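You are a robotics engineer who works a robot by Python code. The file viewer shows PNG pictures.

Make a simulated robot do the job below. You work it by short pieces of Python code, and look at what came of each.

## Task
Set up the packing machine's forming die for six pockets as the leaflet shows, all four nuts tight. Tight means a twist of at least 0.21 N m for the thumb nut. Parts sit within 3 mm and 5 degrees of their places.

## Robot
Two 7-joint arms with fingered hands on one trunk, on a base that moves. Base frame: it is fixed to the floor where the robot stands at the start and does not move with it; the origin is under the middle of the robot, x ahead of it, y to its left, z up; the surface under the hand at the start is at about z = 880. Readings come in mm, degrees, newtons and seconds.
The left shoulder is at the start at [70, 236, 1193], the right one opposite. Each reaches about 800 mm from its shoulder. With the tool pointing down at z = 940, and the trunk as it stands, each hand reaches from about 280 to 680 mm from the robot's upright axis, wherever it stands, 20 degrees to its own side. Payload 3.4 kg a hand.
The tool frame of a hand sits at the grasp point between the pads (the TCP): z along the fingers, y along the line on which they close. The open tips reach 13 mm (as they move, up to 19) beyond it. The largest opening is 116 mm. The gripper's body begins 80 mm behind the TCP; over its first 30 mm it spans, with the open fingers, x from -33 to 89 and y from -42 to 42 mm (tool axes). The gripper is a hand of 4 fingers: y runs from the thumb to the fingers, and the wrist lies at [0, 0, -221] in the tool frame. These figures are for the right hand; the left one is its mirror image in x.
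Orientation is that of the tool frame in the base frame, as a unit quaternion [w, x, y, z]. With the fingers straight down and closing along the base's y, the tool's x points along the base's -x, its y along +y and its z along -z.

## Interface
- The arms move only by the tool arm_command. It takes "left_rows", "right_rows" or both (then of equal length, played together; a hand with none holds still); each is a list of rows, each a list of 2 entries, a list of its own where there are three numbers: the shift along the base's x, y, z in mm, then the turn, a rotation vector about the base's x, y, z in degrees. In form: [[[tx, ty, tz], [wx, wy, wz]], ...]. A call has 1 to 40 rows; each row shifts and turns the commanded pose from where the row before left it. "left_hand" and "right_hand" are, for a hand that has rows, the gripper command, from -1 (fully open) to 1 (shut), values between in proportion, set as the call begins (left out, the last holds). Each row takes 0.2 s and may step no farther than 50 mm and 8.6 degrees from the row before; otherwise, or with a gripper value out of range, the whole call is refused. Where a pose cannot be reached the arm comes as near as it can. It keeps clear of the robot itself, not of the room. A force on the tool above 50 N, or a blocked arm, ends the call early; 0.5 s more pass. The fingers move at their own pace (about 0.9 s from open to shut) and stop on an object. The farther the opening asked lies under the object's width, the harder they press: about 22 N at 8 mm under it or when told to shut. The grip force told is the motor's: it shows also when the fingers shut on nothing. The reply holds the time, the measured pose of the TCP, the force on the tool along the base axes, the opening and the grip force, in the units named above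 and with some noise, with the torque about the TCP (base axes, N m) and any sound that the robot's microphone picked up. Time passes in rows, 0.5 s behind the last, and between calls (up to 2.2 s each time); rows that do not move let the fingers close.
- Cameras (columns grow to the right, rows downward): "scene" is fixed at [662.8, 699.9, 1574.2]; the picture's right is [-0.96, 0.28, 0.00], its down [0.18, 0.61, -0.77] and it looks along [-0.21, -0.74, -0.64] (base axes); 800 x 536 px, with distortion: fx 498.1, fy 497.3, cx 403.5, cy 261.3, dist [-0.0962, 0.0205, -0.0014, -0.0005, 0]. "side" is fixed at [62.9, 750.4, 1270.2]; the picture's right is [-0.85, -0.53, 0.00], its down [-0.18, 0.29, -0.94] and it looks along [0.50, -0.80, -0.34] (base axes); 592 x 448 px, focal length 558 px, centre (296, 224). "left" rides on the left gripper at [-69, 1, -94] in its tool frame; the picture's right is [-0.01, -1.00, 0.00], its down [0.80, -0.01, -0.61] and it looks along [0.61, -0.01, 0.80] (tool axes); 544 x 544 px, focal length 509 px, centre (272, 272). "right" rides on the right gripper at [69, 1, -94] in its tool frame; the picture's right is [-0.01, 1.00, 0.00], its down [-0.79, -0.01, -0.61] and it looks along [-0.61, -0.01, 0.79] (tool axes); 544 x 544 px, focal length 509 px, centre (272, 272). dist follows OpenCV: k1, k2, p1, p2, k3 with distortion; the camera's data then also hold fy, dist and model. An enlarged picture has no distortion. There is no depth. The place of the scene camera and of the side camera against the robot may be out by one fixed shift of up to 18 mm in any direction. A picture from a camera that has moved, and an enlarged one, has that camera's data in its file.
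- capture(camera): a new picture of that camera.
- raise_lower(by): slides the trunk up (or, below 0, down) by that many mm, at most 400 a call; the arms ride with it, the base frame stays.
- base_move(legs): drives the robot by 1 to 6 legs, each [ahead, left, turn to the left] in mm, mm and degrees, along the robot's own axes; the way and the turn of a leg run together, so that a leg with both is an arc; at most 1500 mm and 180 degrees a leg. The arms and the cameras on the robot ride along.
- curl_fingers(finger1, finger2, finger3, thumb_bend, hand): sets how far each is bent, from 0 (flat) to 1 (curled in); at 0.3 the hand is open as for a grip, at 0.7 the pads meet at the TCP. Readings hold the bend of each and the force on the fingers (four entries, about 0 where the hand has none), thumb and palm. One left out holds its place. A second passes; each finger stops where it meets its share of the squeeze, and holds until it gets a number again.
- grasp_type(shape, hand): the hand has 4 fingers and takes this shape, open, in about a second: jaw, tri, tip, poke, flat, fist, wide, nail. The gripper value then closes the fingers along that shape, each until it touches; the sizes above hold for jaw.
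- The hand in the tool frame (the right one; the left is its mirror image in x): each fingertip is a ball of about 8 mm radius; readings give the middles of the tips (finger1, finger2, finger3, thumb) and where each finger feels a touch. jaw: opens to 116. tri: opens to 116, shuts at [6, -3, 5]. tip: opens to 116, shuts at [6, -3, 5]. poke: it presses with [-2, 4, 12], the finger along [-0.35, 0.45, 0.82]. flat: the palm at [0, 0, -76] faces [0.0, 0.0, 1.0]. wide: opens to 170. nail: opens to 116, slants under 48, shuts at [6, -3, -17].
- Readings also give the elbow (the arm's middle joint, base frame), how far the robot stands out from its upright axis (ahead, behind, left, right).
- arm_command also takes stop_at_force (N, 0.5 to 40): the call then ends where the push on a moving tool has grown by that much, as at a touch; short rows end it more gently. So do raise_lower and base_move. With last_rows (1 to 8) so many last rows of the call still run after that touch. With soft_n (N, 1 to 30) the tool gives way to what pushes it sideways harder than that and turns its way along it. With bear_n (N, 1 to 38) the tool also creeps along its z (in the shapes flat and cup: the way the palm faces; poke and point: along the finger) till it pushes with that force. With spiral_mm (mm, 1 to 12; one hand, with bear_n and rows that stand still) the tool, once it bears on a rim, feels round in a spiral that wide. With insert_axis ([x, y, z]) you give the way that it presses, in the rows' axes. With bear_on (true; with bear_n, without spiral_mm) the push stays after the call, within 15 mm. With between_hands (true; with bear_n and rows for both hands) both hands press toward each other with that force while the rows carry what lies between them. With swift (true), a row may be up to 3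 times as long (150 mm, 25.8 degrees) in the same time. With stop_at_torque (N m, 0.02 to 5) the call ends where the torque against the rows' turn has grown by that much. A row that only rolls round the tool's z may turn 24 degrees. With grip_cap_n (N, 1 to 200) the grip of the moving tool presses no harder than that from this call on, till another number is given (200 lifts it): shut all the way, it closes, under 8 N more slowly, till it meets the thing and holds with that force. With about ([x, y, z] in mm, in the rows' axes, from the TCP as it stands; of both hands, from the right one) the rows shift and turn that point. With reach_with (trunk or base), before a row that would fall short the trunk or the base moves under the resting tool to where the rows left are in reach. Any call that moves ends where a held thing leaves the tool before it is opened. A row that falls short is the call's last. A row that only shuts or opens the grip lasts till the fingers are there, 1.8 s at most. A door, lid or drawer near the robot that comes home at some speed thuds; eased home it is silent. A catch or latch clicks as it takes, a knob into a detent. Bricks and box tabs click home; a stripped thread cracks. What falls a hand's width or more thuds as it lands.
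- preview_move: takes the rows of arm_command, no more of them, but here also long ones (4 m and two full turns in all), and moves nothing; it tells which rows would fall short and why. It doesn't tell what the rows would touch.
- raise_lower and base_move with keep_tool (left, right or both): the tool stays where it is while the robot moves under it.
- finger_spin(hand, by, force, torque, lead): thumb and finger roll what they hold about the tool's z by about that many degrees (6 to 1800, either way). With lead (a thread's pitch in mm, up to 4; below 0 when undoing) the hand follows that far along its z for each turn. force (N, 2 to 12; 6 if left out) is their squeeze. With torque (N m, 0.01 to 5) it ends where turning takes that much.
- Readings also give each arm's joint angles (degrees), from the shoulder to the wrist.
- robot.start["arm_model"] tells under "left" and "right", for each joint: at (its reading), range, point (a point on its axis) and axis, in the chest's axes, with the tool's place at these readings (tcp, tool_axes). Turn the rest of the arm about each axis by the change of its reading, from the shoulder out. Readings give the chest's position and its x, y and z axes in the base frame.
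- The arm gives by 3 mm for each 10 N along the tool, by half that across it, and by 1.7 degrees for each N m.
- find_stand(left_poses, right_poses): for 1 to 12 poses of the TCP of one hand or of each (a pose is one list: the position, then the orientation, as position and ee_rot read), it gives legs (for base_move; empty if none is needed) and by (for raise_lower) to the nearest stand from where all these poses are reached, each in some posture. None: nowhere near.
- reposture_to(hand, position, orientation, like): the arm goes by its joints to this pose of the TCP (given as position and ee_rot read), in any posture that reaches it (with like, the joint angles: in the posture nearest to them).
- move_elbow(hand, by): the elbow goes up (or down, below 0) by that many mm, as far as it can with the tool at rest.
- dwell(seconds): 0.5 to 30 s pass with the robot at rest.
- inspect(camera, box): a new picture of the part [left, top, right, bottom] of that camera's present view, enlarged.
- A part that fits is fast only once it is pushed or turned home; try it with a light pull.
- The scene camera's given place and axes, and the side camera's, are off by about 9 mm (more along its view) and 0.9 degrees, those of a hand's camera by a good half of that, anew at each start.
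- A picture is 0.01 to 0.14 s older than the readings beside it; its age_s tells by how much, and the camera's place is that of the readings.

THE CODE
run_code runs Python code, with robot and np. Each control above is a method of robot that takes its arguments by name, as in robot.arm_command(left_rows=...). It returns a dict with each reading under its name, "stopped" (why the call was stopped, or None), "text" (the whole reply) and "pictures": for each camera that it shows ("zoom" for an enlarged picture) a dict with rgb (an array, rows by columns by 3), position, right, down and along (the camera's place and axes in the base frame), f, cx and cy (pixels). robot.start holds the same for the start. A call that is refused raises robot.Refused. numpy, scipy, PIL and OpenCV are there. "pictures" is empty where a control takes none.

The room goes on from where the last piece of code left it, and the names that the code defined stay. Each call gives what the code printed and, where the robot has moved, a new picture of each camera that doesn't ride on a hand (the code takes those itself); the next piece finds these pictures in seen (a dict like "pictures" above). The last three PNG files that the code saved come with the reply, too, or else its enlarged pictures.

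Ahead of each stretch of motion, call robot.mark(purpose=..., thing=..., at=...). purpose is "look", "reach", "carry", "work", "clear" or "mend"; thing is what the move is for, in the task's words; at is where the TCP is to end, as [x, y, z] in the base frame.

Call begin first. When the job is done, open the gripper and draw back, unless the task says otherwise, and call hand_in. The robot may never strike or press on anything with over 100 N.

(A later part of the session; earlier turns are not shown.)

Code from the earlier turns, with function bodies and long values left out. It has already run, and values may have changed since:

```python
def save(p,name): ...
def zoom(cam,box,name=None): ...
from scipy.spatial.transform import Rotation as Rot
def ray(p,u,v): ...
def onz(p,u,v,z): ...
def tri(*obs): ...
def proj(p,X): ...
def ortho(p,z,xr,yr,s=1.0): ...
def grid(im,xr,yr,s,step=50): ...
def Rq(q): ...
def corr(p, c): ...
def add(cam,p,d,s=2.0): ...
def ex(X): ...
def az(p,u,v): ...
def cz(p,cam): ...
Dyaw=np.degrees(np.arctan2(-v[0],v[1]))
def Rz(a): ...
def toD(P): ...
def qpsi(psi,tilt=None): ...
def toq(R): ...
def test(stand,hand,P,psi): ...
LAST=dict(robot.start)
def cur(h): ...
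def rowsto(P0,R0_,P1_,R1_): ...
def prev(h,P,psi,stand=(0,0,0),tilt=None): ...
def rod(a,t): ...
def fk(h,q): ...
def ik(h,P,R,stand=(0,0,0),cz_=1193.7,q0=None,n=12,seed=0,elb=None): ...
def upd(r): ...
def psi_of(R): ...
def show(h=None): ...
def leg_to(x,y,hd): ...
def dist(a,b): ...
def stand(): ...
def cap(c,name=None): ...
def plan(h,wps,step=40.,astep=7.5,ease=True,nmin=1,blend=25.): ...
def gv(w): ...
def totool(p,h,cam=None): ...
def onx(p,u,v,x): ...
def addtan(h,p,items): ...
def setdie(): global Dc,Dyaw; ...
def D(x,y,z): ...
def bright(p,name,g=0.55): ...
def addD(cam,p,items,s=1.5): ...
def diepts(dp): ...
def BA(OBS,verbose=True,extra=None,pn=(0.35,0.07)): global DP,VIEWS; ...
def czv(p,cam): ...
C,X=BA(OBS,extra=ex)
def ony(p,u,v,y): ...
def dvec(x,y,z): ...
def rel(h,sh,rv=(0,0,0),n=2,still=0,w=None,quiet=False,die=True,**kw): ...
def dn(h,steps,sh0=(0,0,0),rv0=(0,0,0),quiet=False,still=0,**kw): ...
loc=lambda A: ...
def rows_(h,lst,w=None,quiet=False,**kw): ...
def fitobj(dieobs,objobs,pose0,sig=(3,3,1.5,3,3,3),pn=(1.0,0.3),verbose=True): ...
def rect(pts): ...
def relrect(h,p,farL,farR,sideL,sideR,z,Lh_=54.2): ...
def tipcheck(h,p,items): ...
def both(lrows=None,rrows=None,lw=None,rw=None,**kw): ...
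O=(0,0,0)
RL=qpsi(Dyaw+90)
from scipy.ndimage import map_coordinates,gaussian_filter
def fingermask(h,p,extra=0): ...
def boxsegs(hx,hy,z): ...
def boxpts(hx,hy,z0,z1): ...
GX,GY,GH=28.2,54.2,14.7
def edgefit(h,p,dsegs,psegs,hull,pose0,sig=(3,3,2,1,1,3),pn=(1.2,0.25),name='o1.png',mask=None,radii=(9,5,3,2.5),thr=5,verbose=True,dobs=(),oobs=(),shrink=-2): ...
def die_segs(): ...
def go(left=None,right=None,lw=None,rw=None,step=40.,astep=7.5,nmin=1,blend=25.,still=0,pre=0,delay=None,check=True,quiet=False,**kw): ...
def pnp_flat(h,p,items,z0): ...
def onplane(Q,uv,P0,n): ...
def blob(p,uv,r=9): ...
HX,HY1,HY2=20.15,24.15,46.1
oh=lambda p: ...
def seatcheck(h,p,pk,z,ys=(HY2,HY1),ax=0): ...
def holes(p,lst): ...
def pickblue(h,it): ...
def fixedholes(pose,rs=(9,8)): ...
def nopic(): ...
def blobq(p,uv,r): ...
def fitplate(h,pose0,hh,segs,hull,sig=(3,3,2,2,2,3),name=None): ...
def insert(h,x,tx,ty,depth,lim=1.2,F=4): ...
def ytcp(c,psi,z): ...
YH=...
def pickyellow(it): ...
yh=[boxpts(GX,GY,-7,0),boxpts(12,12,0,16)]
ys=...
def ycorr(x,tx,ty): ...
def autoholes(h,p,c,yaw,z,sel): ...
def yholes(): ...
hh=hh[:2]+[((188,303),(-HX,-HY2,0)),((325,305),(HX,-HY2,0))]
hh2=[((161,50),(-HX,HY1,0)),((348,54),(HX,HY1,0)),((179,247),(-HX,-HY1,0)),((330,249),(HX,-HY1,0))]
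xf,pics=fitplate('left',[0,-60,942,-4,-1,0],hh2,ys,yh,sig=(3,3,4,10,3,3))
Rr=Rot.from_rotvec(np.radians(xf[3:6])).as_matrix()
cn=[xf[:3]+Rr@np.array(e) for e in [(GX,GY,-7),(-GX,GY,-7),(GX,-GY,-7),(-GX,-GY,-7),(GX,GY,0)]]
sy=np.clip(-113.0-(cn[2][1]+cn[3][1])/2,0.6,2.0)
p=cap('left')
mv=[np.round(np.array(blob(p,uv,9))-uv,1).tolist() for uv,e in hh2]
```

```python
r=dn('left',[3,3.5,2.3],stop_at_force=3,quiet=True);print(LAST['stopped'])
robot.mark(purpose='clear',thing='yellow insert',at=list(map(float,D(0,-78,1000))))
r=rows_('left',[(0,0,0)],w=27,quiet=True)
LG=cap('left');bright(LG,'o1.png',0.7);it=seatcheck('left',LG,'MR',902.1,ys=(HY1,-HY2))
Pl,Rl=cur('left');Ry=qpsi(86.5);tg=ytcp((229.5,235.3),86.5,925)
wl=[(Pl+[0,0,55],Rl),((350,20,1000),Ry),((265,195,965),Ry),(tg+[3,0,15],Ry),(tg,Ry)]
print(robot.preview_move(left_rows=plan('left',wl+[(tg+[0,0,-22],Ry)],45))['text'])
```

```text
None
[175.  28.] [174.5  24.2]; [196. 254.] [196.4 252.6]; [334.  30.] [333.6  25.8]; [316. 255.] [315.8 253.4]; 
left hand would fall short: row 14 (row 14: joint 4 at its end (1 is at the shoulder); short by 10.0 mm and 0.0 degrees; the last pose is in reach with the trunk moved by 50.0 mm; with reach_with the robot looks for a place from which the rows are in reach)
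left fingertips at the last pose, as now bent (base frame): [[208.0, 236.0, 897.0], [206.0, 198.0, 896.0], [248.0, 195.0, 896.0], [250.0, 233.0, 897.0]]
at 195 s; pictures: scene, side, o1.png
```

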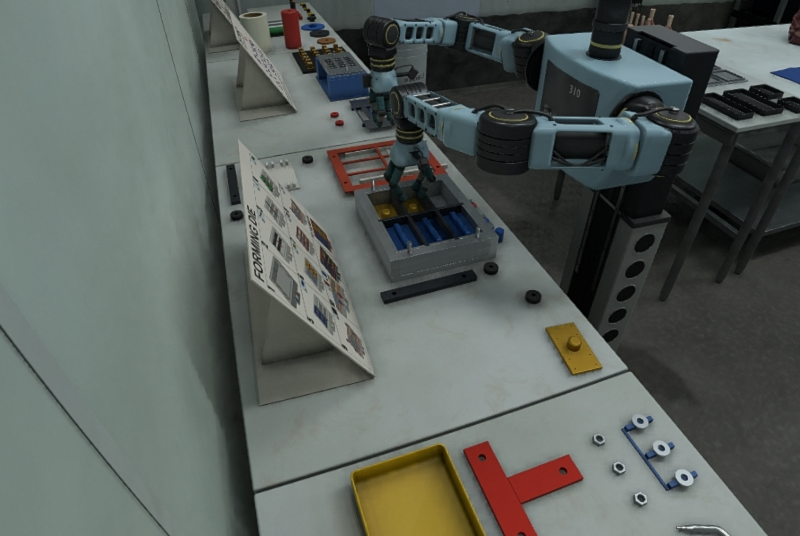

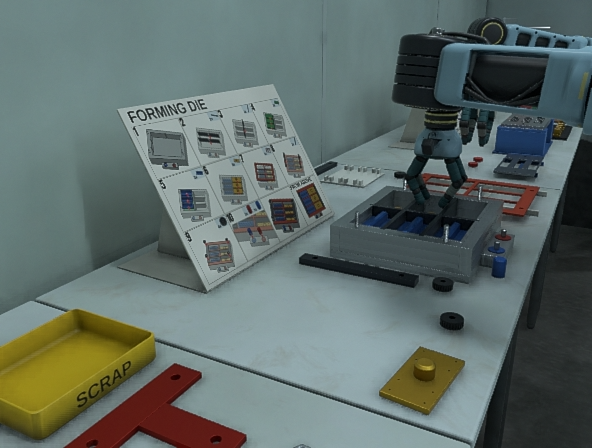

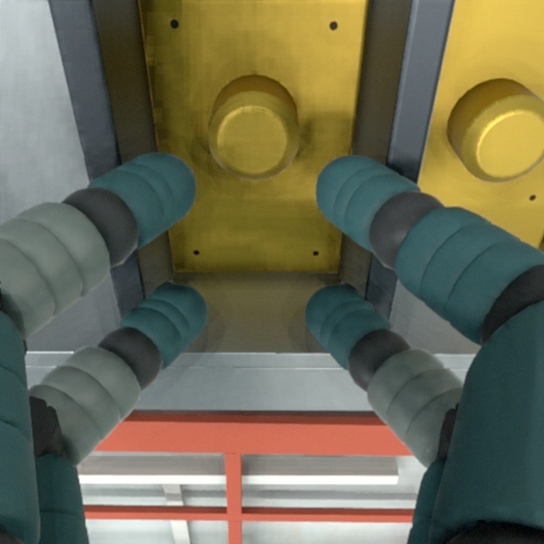

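```python
r=upd(robot.raise_lower(by=80));show('left')
robot.mark(purpose='reach',thing='yellow insert',at=list(map(float,ytcp((229.5,235.3),86.5,903))))
wl=[((350,20,1005),Ry),((265,195,965),Ry),(tg+[3,0,15],Ry),(tg,Ry)]
r=go(left=wl,step=45,blend=30)
LG=cap('left');it=autoholes('left',LG,(229.5,235.3),86.5,887.3,[YH[i][1] for i in(0,1,4,5)]);bright(LG,'o1.png',0.8)
x=pnp_flat('left',LG,it,887.3)
```

```text
left [ 389.3 -252.4 1025.4] psi 93.65 tiltxy [0.24, 0.25] F [0.4, -0.6, -0.7] T [-0.01, -0.01, 0.01] w 27.5 g 0.0 q [93.0, -5.0, -98.0, 76.0, -86.0, 83.0, 85.0]
t 196.3 stopped None base [-31.1, -142.3, -0.1] chest [-27.3, -140.7, 1270.4]
left [227.8 217.5 924.7] psi 86.19 tiltxy [-0.09, -0.24] F [-0.1, -0.1, 0.4] T [-0.04, 0.01, -0.01] w 27.9 g 0.1 q [85.0, 106.0, -116.0, 139.0, -113.0, 69.0, 33.0]
t 200.1 stopped None base [-31.1, -142.3, -0.1] chest [-28.2, -138.2, 1272.9]
[[172.0, 41.0], [337.0, 40.0], [199.0, 270.0], [321.0, 270.0]]
centre [229.3 234.9 888.7] yaw -3.02 rel [  1.5  17.4 -36. ] tool [-17.6  -0.4  35.9] res 0.5
at 200 s; pictures: scene, side, o1.png
```

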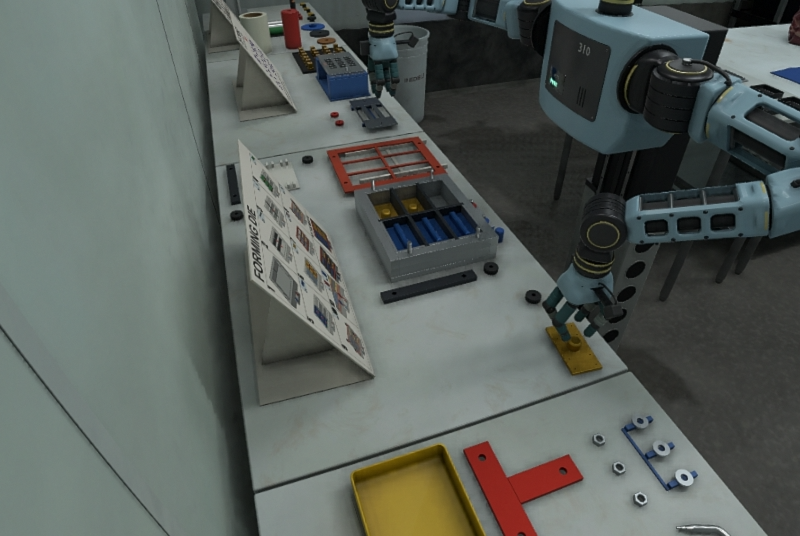

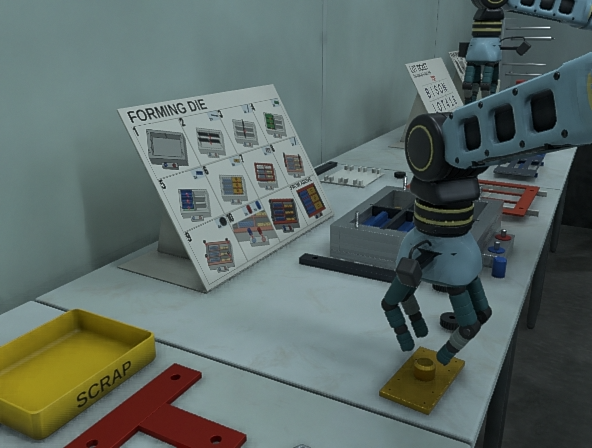

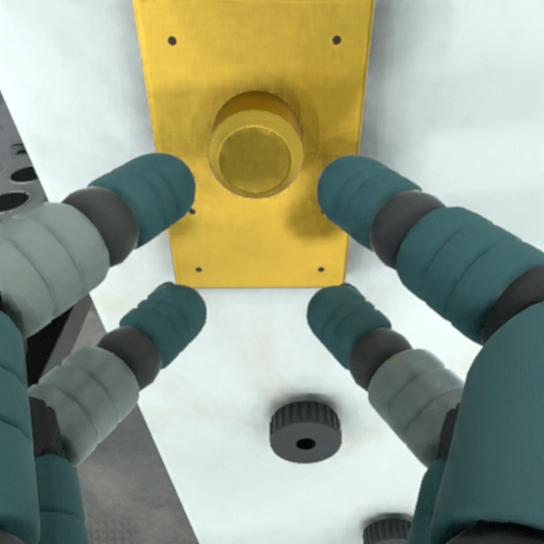

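```python
pickyellow(it)
assert min(LAST['left_finger forces'][0],LAST['left_finger forces'][4])>3
robot.mark(purpose='carry',thing='yellow insert',at=list(map(float,D(-66,-80,946))))
Pl,Rl=cur('left');RT=qpsi(Dyaw+90,dvec(5,0,0))
r=go(left=[(Pl+[0,0,25],Rl),((290,170,985),RL),((330,30,1015),RL),(D(-64,-55,1012),RT),(D(-66,-78,992),RT),(D(-66,-78,968),RT)],step=42,blend=30)
P,R=cur('left');p=cap('left');Q=cz(p,'left')
def handholes(p,zt_=15.5):
    P,R=cur('left');Q=cz(p,'left');out=[];a=gaussian_filter(np.asarray(p['rgb']).astype(float).sum(2),1.2)
    for e in [(-HX,HY1,0),(HX,HY1,0),(-HX,-HY1,0),(HX,-HY1,0)]:
        uv=proj(Q,P+R@np.array([-19-e[1],-e[0],zt_]))[0];u,v=int(uv[0]),int(uv[1]);k=14 if e[1]>0 else 7;w=a[v-k:v+k+1,u-k:u+k+1];j,i=np.unravel_index(w.argmin(),w.shape)
        out.append((blob(p,(u-k+i,v-k+j),6),e))
    print([np.round(o[0]).tolist() for o in out]);return out
hh=handholes(p)
t=toD(P);xf,pics=fitplate('left',[t[0],t[1]+20.3,t[2]-13.8,5,0,0],hh[:2],ys,yh,name='o1.png')
```

```text
centre [229.3 234.9 888.7] yaw -3.02 rel [  1.5  17.4 -36. ] tool [-17.6  -0.4  35.9] res 0.5
[  0.5  -1.6 -20.4] 0.7902651802989595
left [227.3 215.2 905. ] psi 87.08 tiltxy [-0.25, -0.07] F [0.7, -0.4, 0.5] T [-0.02, -0.01, 0.0] w 39.2 g 0.0 q [83.0, 103.0, -118.0, 137.0, -116.0, 66.0, 37.0]
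t 201.1 stopped None base [-31.1, -142.3, -0.1] chest [-28.3, -138.2, 1272.9]
  tips [[-19.4, 26.8, 4.9], [18.5, 27.0, 4.4], [19.1, -27.3, 4.5], [-19.0, -27.7, 4.2]] ff [0.0, 0.0, 0.1, 0.0, 0.0, 0.0]
left [227.4 215.3 904.6] psi 87.24 tiltxy [-0.17, -0.16] F [1.1, 0.0, 0.3] T [-0.01, -0.04, 0.01] w 18.5 g 10.2 q [83.0, 103.0, -118.0, 137.0, -116.0, 66.0, 36.0]
t 202.3 stopped None base [-31.1, -142.3, -0.1] chest [-28.2, -138.3, 1272.9]
  tips [[-19.2, 17.0, 3.7], [18.8, 5.8, -0.3], [19.1, -5.6, 1.7], [-17.5, -18.4, 4.1]] ff [8.9, 0.0, 0.0, 0.0, 9.2, 0.1]
left [ 324.5 -256.   968.2] psi 93.32 tiltxy [-0.21, 4.61] F [0.0, 0.5, -1.9] T [-0.07, -0.02, 0.05] w 17.5 g 9.8 q [88.0, -9.0, -103.0, 82.0, -90.0, 82.0, 96.0]
t 206.7 stopped None base [-31.1, -142.3, -0.1] chest [-28.0, -141.3, 1276.7]
[[160.0, 49.0], [349.0, 50.0], [182.0, 241.0], [332.0, 242.0]]
pose [-64.81, -58.04, 952.38, 3.29, -0.03, 0.3] holes eeccccccciiiii [0.8, 1.2, 0.8, 0.7, 0.2, 0.5, 0.4, 0.4, 0.4, 0.6, 0.3, 1.3, 0.3, 0.7]
at 207 s; pictures: scene, side, o1.png
```

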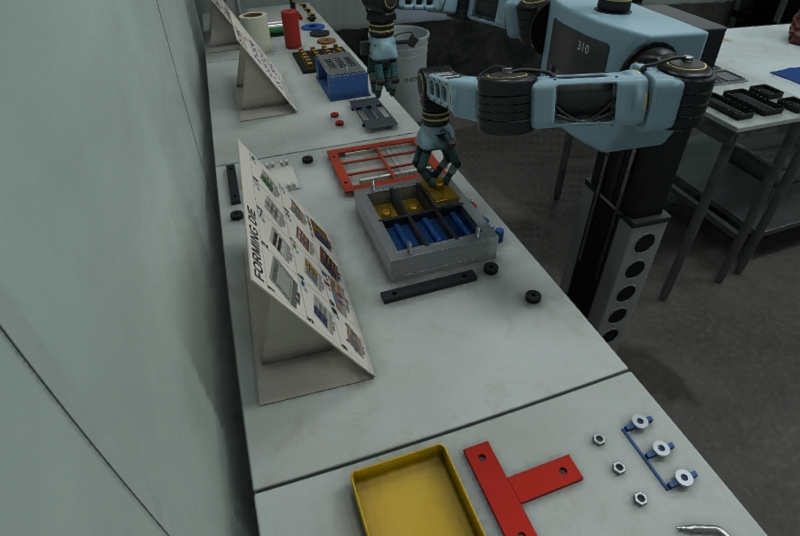

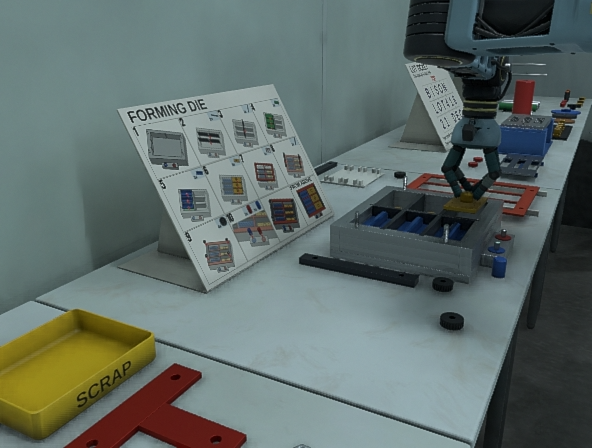

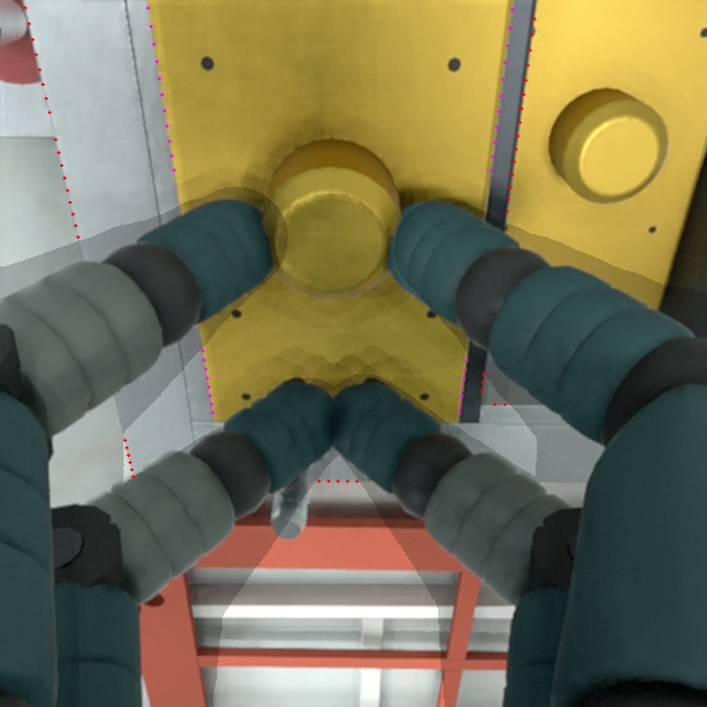

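```python
hh=hh[:2]+[((189,305),(-HX,-HY2,0)),((327,305),(HX,-HY2,0))]
r=rows_('left',[(-0.5,0,-1,0,0,-0.15)]*2,quiet=True)
xf,pics=fitplate('left',[-66,-58,950.4,3.3,0,0],hh,ys,yh)
assert abs(xf[0]+66)<1.0 and -59.4<xf[1]<-55
r=rows_('left',[((-66-xf[0])*0.6,0,-0.5),(0,0,-2),(0,0,-2.3)],quiet=True,stop_at_force=2.5)
xf,pics=fitplate('left',[-66,-58,945.6,3.3,0,0],hh,ys,yh,sig=(3,3,2,5,3,3));print(LAST['stopped'])
if abs(xf[3]-3.3)<1.5 and not LAST['stopped']:
    r=rows_('left',[(0,-59.5-xf[1],0),(0,0,-1.5),(0,0,-2.5),(0,0,-4),(0,0,-4),(0,0,-3.5)],stop_at_force=5)
    xf,pics=fitplate('left',[-66,-59.4,930,3.3,0,0],hh,ys,yh,sig=(3,3,2,5,3,3))
bright(zoom('scene',[405,175,475,222]),'o2.png',0.7)
```

```text
pose [-65.48, -58.75, 950.05, 3.46, 0.43, -0.21] holes eeeeccccccciiiii [1.2, 0.8, 1.8, 1.1, 0.4, 0.2, 0.2, 0.6, 0.6, 0.4, 0.4, 0.4, 0.1, 1.1, 0.6, 0.8]
pose [-65.53, -58.3, 945.48, 3.38, 0.46, -0.29] holes eeeeccccccciiiiii [0.9, 1.0, 1.7, 1.1, 0.7, 0.5, 0.3, 0.4, 0.5, 0.0, 0.3, 0.6, 0.3, 0.9, 0.6, 0.6, 0.7]
None
moved(die) [1.07, -0.57, -15.7] rot [0.08, 0.08, 0.0] TCP(die) [-64.9 -79.3 945.2]
left [ 324.3 -257.5  945.2] psi 93.00 tiltxy [-0.21, 4.77] F [-0.1, -0.8, -0.5] T [-0.07, 0.01, 0.01] w 17.5 g 10.2 q [85.0, -10.0, -105.0, 81.0, -92.0, 80.0, 95.0]
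t 210.3 stopped None base [-31.1, -142.3, -0.1] chest [-28.1, -141.4, 1276.7]
tips [[-18.9, 18.0, 5.2], [19.3, 5.5, 0.3], [19.1, -5.6, 1.7], [-18.0, -16.1, 4.3]] ff [9.2, 0.1, 0.1, 0.1, 8.7, 0.0]
pose [-65.97, -57.98, 930.05, 3.61, -2.1, 0.12] holes eeeeccccccii [0.2, 0.3, 0.3, 0.2, 2.0, 1.5, 2.0, 1.7, 1.1, 1.1, 0.9, 0.3]
at 210 s; pictures: scene, side, none.png, o2.png
```

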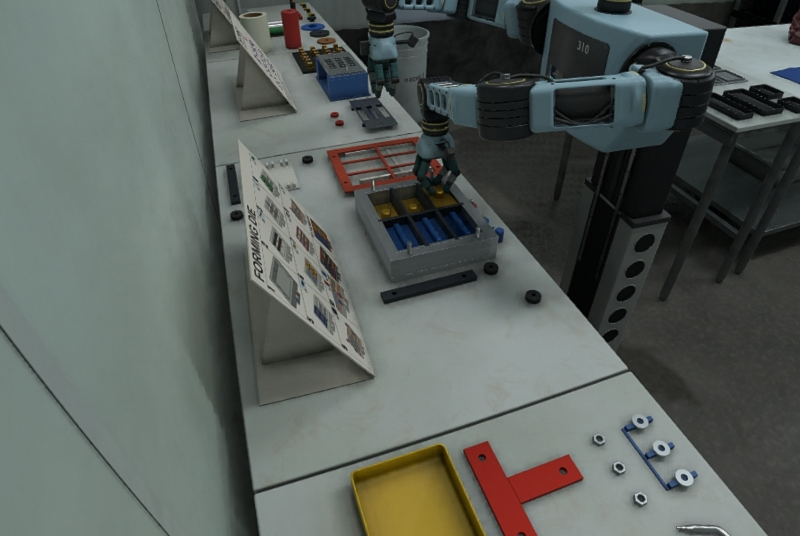

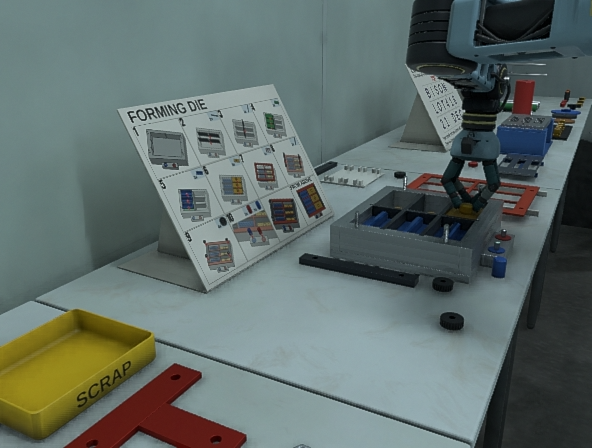

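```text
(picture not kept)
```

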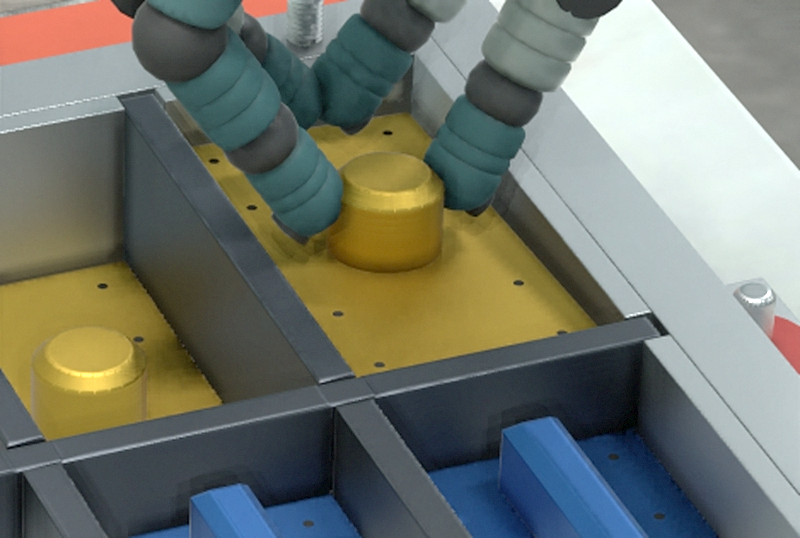

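```python
robot.mark(purpose='clear',thing='yellow insert',at=list(map(float,D(-66,-78,1000))))
r=rows_('left',[(0,0,0)],w=27,quiet=True)
LG=cap('left');bright(LG,'o1.png',0.7);it=seatcheck('left',LG,'FR',902.1,ys=(HY1,-HY2))
for k in ['fh_bf','fh_bn','fh_ff','fh_fn','b1f','b1b','b2l','b2r','nA','nB','nC','nD','capB','nipB','nipR']: print(k,X[k])
fc=np.mean([X[k] for k in ['fh_bf','fh_bn','fh_ff','fh_fn']],0);v=X['fh_bf']+X['fh_bn']-X['fh_ff']-X['fh_fn'];fyaw=np.degrees(np.arctan2(v[1],v[0]));print(fc,fyaw)
show('right');RG=cap('right');bright(RG,'o2.png',0.7)
```

```text
[182.  36.] [179.7  29.8]; [202. 263.] [200.8 260.2]; [335.  36.] [334.   29.4]; [321. 263.] [320.7 259.9]; 
fh_bf [ 519.8 -567.   896.5]
fh_bn [ 514.4 -417.3  896.5]
fh_ff [ 263.9 -577.8  896.5]
fh_fn [ 257.9 -428.8  896.5]
b1f [349.3   4.6 891.8]
b1b [499.7  15.  891.8]
b2l [ 797.9 -448.3  891.8]
b2r [ 806.5 -597.8  891.8]
nA [285.5  -3.6 893.9]
nB [240.   98.7 893.9]
nC [ 592.4 -589.3  893.8]
nD [ 795.6 -360.2  893.9]
capB [226.1 -98.8 909.1]
nipB [ 243.  -149.8  916.3]
nipR [ 247.  -216.1  916.4]
[ 389.  -497.7  896.5] 2.493086947800667
right [ 383.3 -499.9 1100.4] psi 2.41 tiltxy [0.11, 0.12] F [0.7, -0.3, 0.3] T [0.01, 0.02, 0.02] w 14.1 g 0.0 q [75.0, 79.0, -65.0, 113.0, 91.0, -100.0, -59.0]
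t 211.5 stopped None base [-31.1, -142.3, -0.1] chest [-28.1, -141.3, 1276.7]
at 212 s; pictures: scene, side, o1.png, o2.png
```

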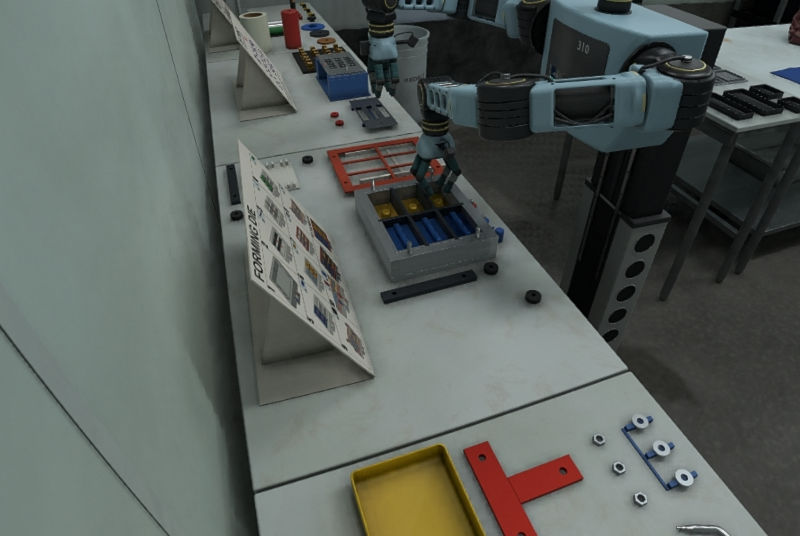

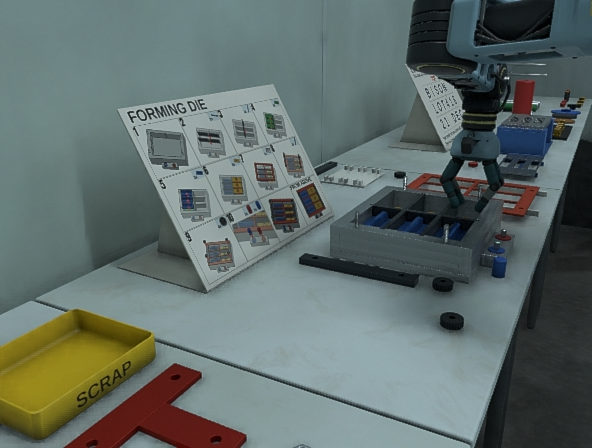

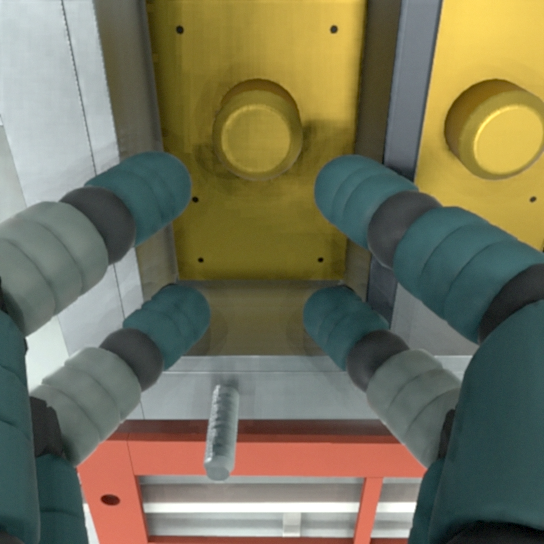

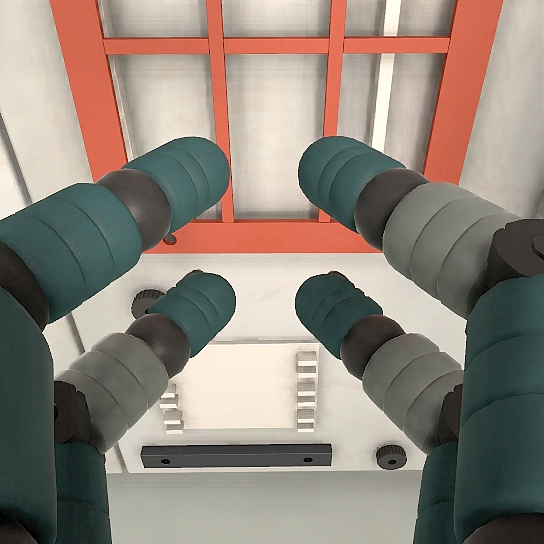

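```python
robot.mark(purpose='reach',thing='red frame',at=[389,-497.7,897])
Pl,Rl=cur('left');Rf=qpsi(fyaw)
r=go(left=[(Pl+[0,0,60],Rl),((385,60,1035),RL),((402,105,1035),RL)],right=[((389,-497.7,990),Rf),((389,-497.7,935),Rf)],rw=84,step=42,blend=30,grip_cap_n=200)
RG=cap('right');bright(RG,'o1.png',0.7);bright(zoom('side',[470,165,560,232]),'o2.png',0.7)
```

```text
left [ 399.1  105.9 1035.9] psi 93.40 tiltxy [0.07, 0.25] F [-0.1, -0.4, -0.8] T [0.0, -0.01, 0.0] w 26.5 g 0.1 q [98.0, 63.0, -103.0, 116.0, -89.0, 84.0, 56.0]
t 215.0 stopped None base [-31.1, -142.3, -0.1] chest [-27.7, -138.5, 1274.6]
right [ 390.5 -496.8  934.6] psi 2.41 tiltxy [0.11, 0.12] F [0.0, 0.5, -0.7] T [0.0, -0.01, -0.02] w 84.4 g 0.1 q [58.0, 75.0, -75.0, 108.0, 77.0, -77.0, -60.0]
t 215.0 stopped None base [-31.1, -142.3, -0.1] chest [-27.7, -138.5, 1274.6]
at 215 s; pictures: scene, side, o1.png, o2.png
```

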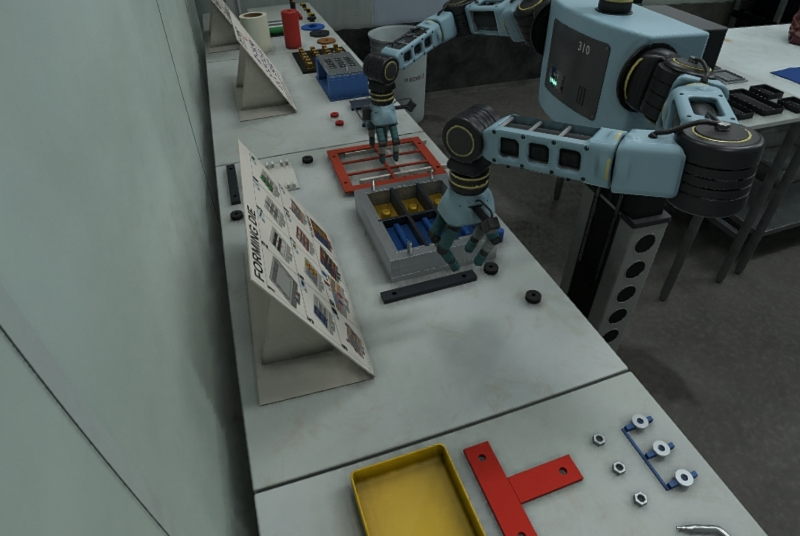

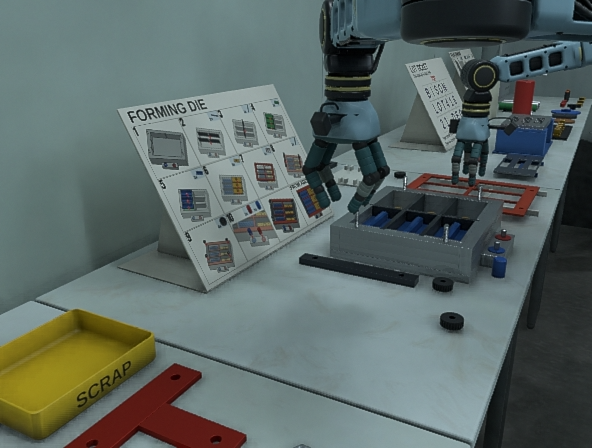

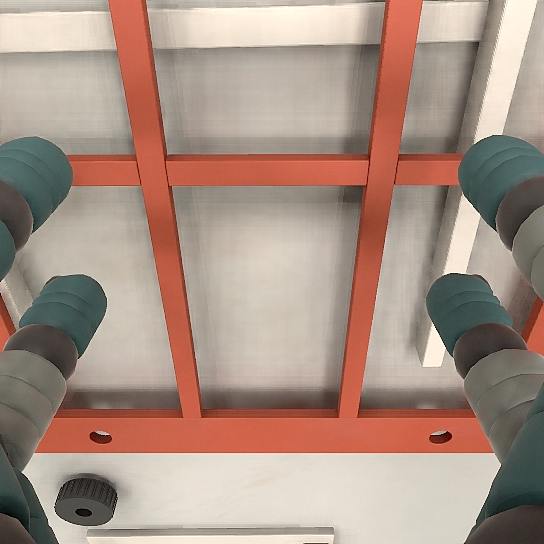

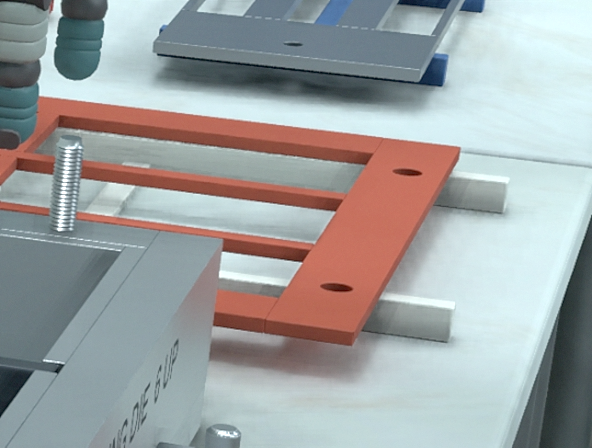

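```python
P,R=cur('right');Q=cz(RG,'right');loc=lambda A:Rz(-fyaw)@(A-[P[0],P[1],0])
hL,hR=blob(RG,(100,437),12),(441,437)
for z in (896.5,): 
    print('holes',[loc(onz(Q,*uv,z)) for uv in [(100.5,437),(441,437)]])
    print('ribs',[loc(onz(Q,*uv,z)) for uv in [(108,0),(139,0),(394,0),(423,0),(141,186),(169,186),(367,185),(394,185),(182,418),(200,418),(339,418),(358,418),(270,161),(270,186),(270,418),(270,453)]])
print('cross rib near face bottom',loc(onplane(Q,(270,154),onz(Q,270,161,896.5),Rz(fyaw)@[1,0,0])),'end bar inner face bottom',loc(onplane(Q,(270,409),onz(Q,270,418,896.5),Rz(fyaw)@[1,0,0])))
print('rail top',[loc(onz(Q,*uv,891.5)) for uv in [(505,0),(538,0),(422,366),(441,366)]])
print('crosspiece',[loc(onz(Q,*uv,883.5)) for uv in [(270,7),(270,45)]])
q=zoom('right',[120,130,300,230]);bright(q,'o1.png',0.7)
```

```text
holes [array([126.1, -76.4, 896.5]), array([127.8,  73.5, 896.5])]
ribs [array([-45.7, -37. , 896.5]), array([-45.6, -29.8, 896.5]), array([-44.9,  29.6, 896.5]), array([-44.8,  36.3, 896.5]), array([  2.8, -37.5, 896.5]), array([  2.9, -29.4, 896.5]), array([  3.2,  28.2, 896.5]), array([  3.3,  36.1, 896.5]), array([112.9, -38.9, 896.5]), array([113. , -31.2, 896.5]), array([113.6,  27.7, 896.5]), array([113.7,  35.7, 896.5]), array([ -4.6,   0.1, 896.5]), array([  3.2,   0. , 896.5]), array([113.3,  -1.6, 896.5]), array([139.3,  -2. , 896.5])]
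cross rib near face bottom [ -4.6   0.1 891.9] end bar inner face bottom [113.3  -1.6 891.9]
rail top [array([-43.7,  57.4, 891.5]), array([-43.6,  65.4, 891.5]), array([ 87. ,  59.4, 891.5]), array([ 87.1,  67. , 891.5])]
crosspiece [array([-41.4,   0.6, 883.5]), array([-32.2,   0.5, 883.5])]
at 215 s; pictures: o1.png
```

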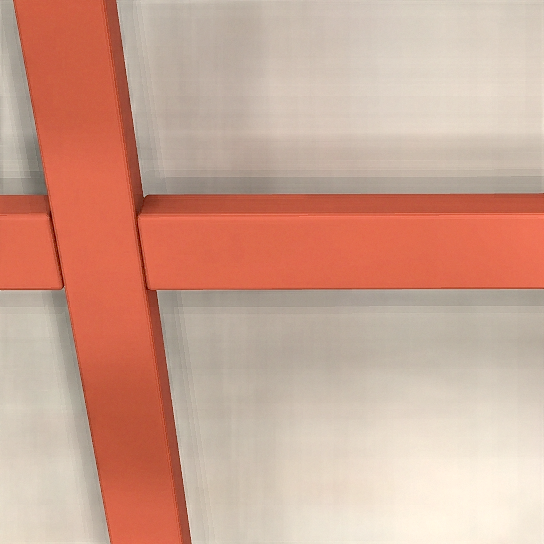

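```python
r=both(rrows=[(-0.7,-0.8,-9,0,0,-0.5),(0,0,-12),(0,0,-10),(0,0,-5.5)],rw=80)
r=both(rrows=[O,O],rw=0,grip_cap_n=18)
ff=np.array(LAST['right_finger forces'])[[0,1,2,4]]
if ff.min()>8 and LAST['right_width']>62:
    robot.mark(purpose='carry',thing='red frame',at=list(map(float,D(0,0,946))))
    r=both(rrows=[(0,0,4),(0,0,8),(0,0,10),O,O])
RG=cap('right');bright(RG,'o1.png',0.7)
```

```text
right [ 389.3 -497.3  899. ] psi 1.95 tiltxy [0.11, 0.12] F [0.0, -0.1, -0.5] T [-0.02, 0.0, 0.02] w 81.2 g 0.1 q [55.0, 73.0, -77.0, 104.0, 75.0, -73.0, -59.0]
t 216.2 stopped None base [-31.1, -142.3, -0.1] chest [-27.7, -138.6, 1274.6]
  tips [[18.7, 48.3, 5.1], [-18.5, 48.5, 5.0], [-18.2, -48.2, 5.1], [17.9, -48.6, 5.7]] ff [0.0, 0.0, 0.1, 0.1, 0.0, 0.0]
right [ 389.4 -497.4  899. ] psi 1.95 tiltxy [0.11, 0.12] F [0.4, 0.6, 0.6] T [0.04, -0.02, 0.07] w 67.3 g 18.3 q [55.0, 73.0, -77.0, 104.0, 75.0, -73.0, -60.0]
t 217.3 stopped None base [-31.1, -142.3, -0.1] chest [-27.7, -138.7, 1274.6]
  tips [[18.3, 43.5, 5.0], [-19.6, 42.7, 5.1], [-18.7, -40.9, 5.0], [17.9, -40.9, 3.2]] ff [15.7, 15.7, 14.8, 0.0, 16.9, 0.0]
right [ 389.2 -497.9  919.9] psi 1.95 tiltxy [-0.0, 0.11] F [-0.5, -0.3, -3.4] T [0.0, 0.03, -0.01] w 67.2 g 17.6 q [56.0, 74.0, -75.0, 107.0, 76.0, -75.0, -59.0]
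t 218.3 stopped None base [-31.1, -142.3, -0.1] chest [-27.3, -138.8, 1274.5]
  tips [[18.3, 43.5, 5.0], [-19.6, 42.7, 5.1], [-18.7, -40.9, 5.0], [17.9, -40.9, 3.2]] ff [16.2, 16.2, 15.3, 0.0, 17.1, 0.0]
at 218 s; pictures: scene, side, o1.png
```

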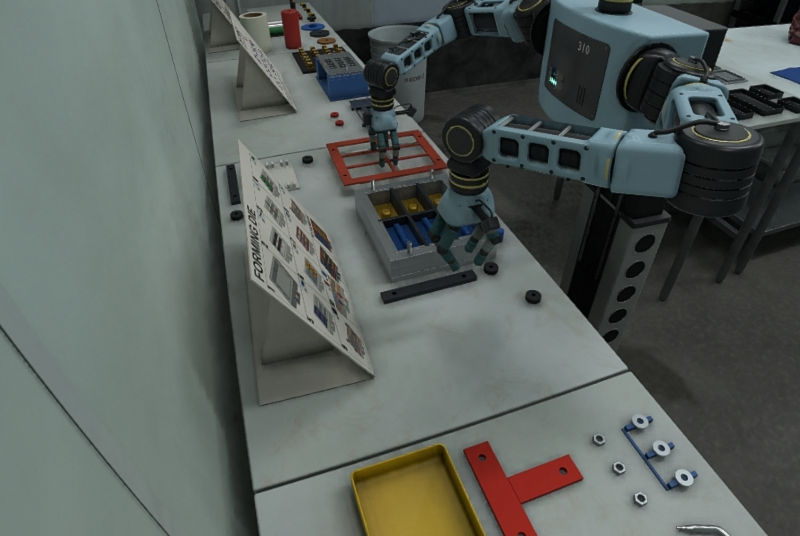

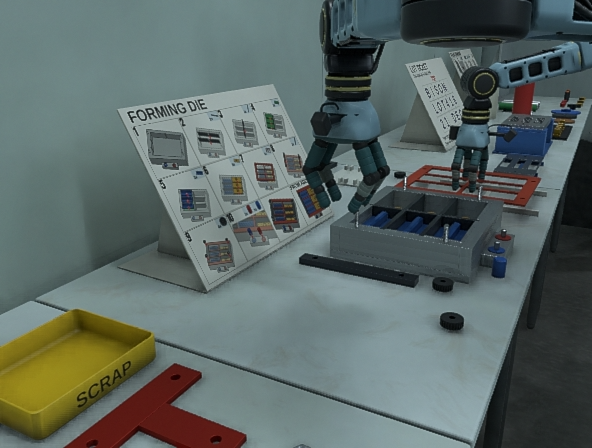

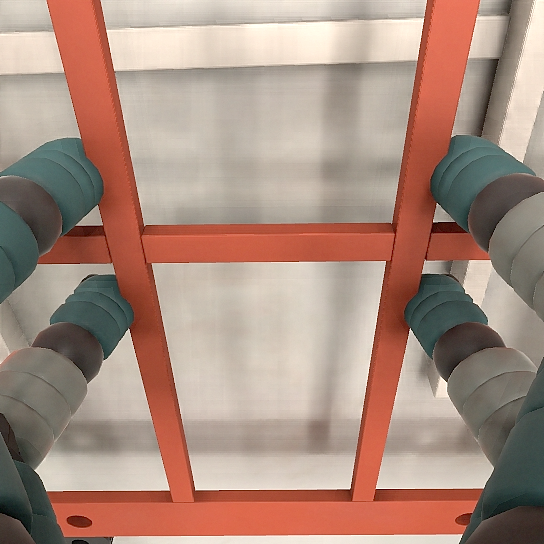

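```python
Pr,Rr=cur('right');RR=qpsi(Dyaw-90)
r=go(right=[(Pr+[0,0,75],Rr),((388,-330,1003),qpsi(-50)),(D(-0.5,-15,1003),RR),(D(-0.5,0,995),RR),(D(-0.5,0,978.5),RR)],step=35,astep=7,blend=30)
print(toD(cur('right')[0]),LAST['right_finger forces'])
RG=cap('right');bright(RG,'o1.png',0.7);zl_=zoom('left',[0,330,400,544]);bright(zl_,'o2.png',0.7);zc_=zoom('scene',[345,150,515,275]);bright(zc_,'o3.png',0.8)
```

```text
right [ 384.7 -173.7  979.2] psi -86.35 tiltxy [-0.4, -0.09] F [0.4, 0.7, -3.8] T [0.0, 0.05, 0.01] w 66.9 g 18.5 q [65.0, 23.0, -76.0, 103.0, 68.0, -98.0, 71.0]
t 223.0 stopped None base [-31.1, -142.3, -0.1] chest [-27.4, -137.8, 1273.9]
[  0.5   0.6 979.2] [16.5, 16.2, 15.4, 0.1, 17.1, 0.0]
at 223 s; pictures: scene, side, o1.png, o2.png, o3.png
```

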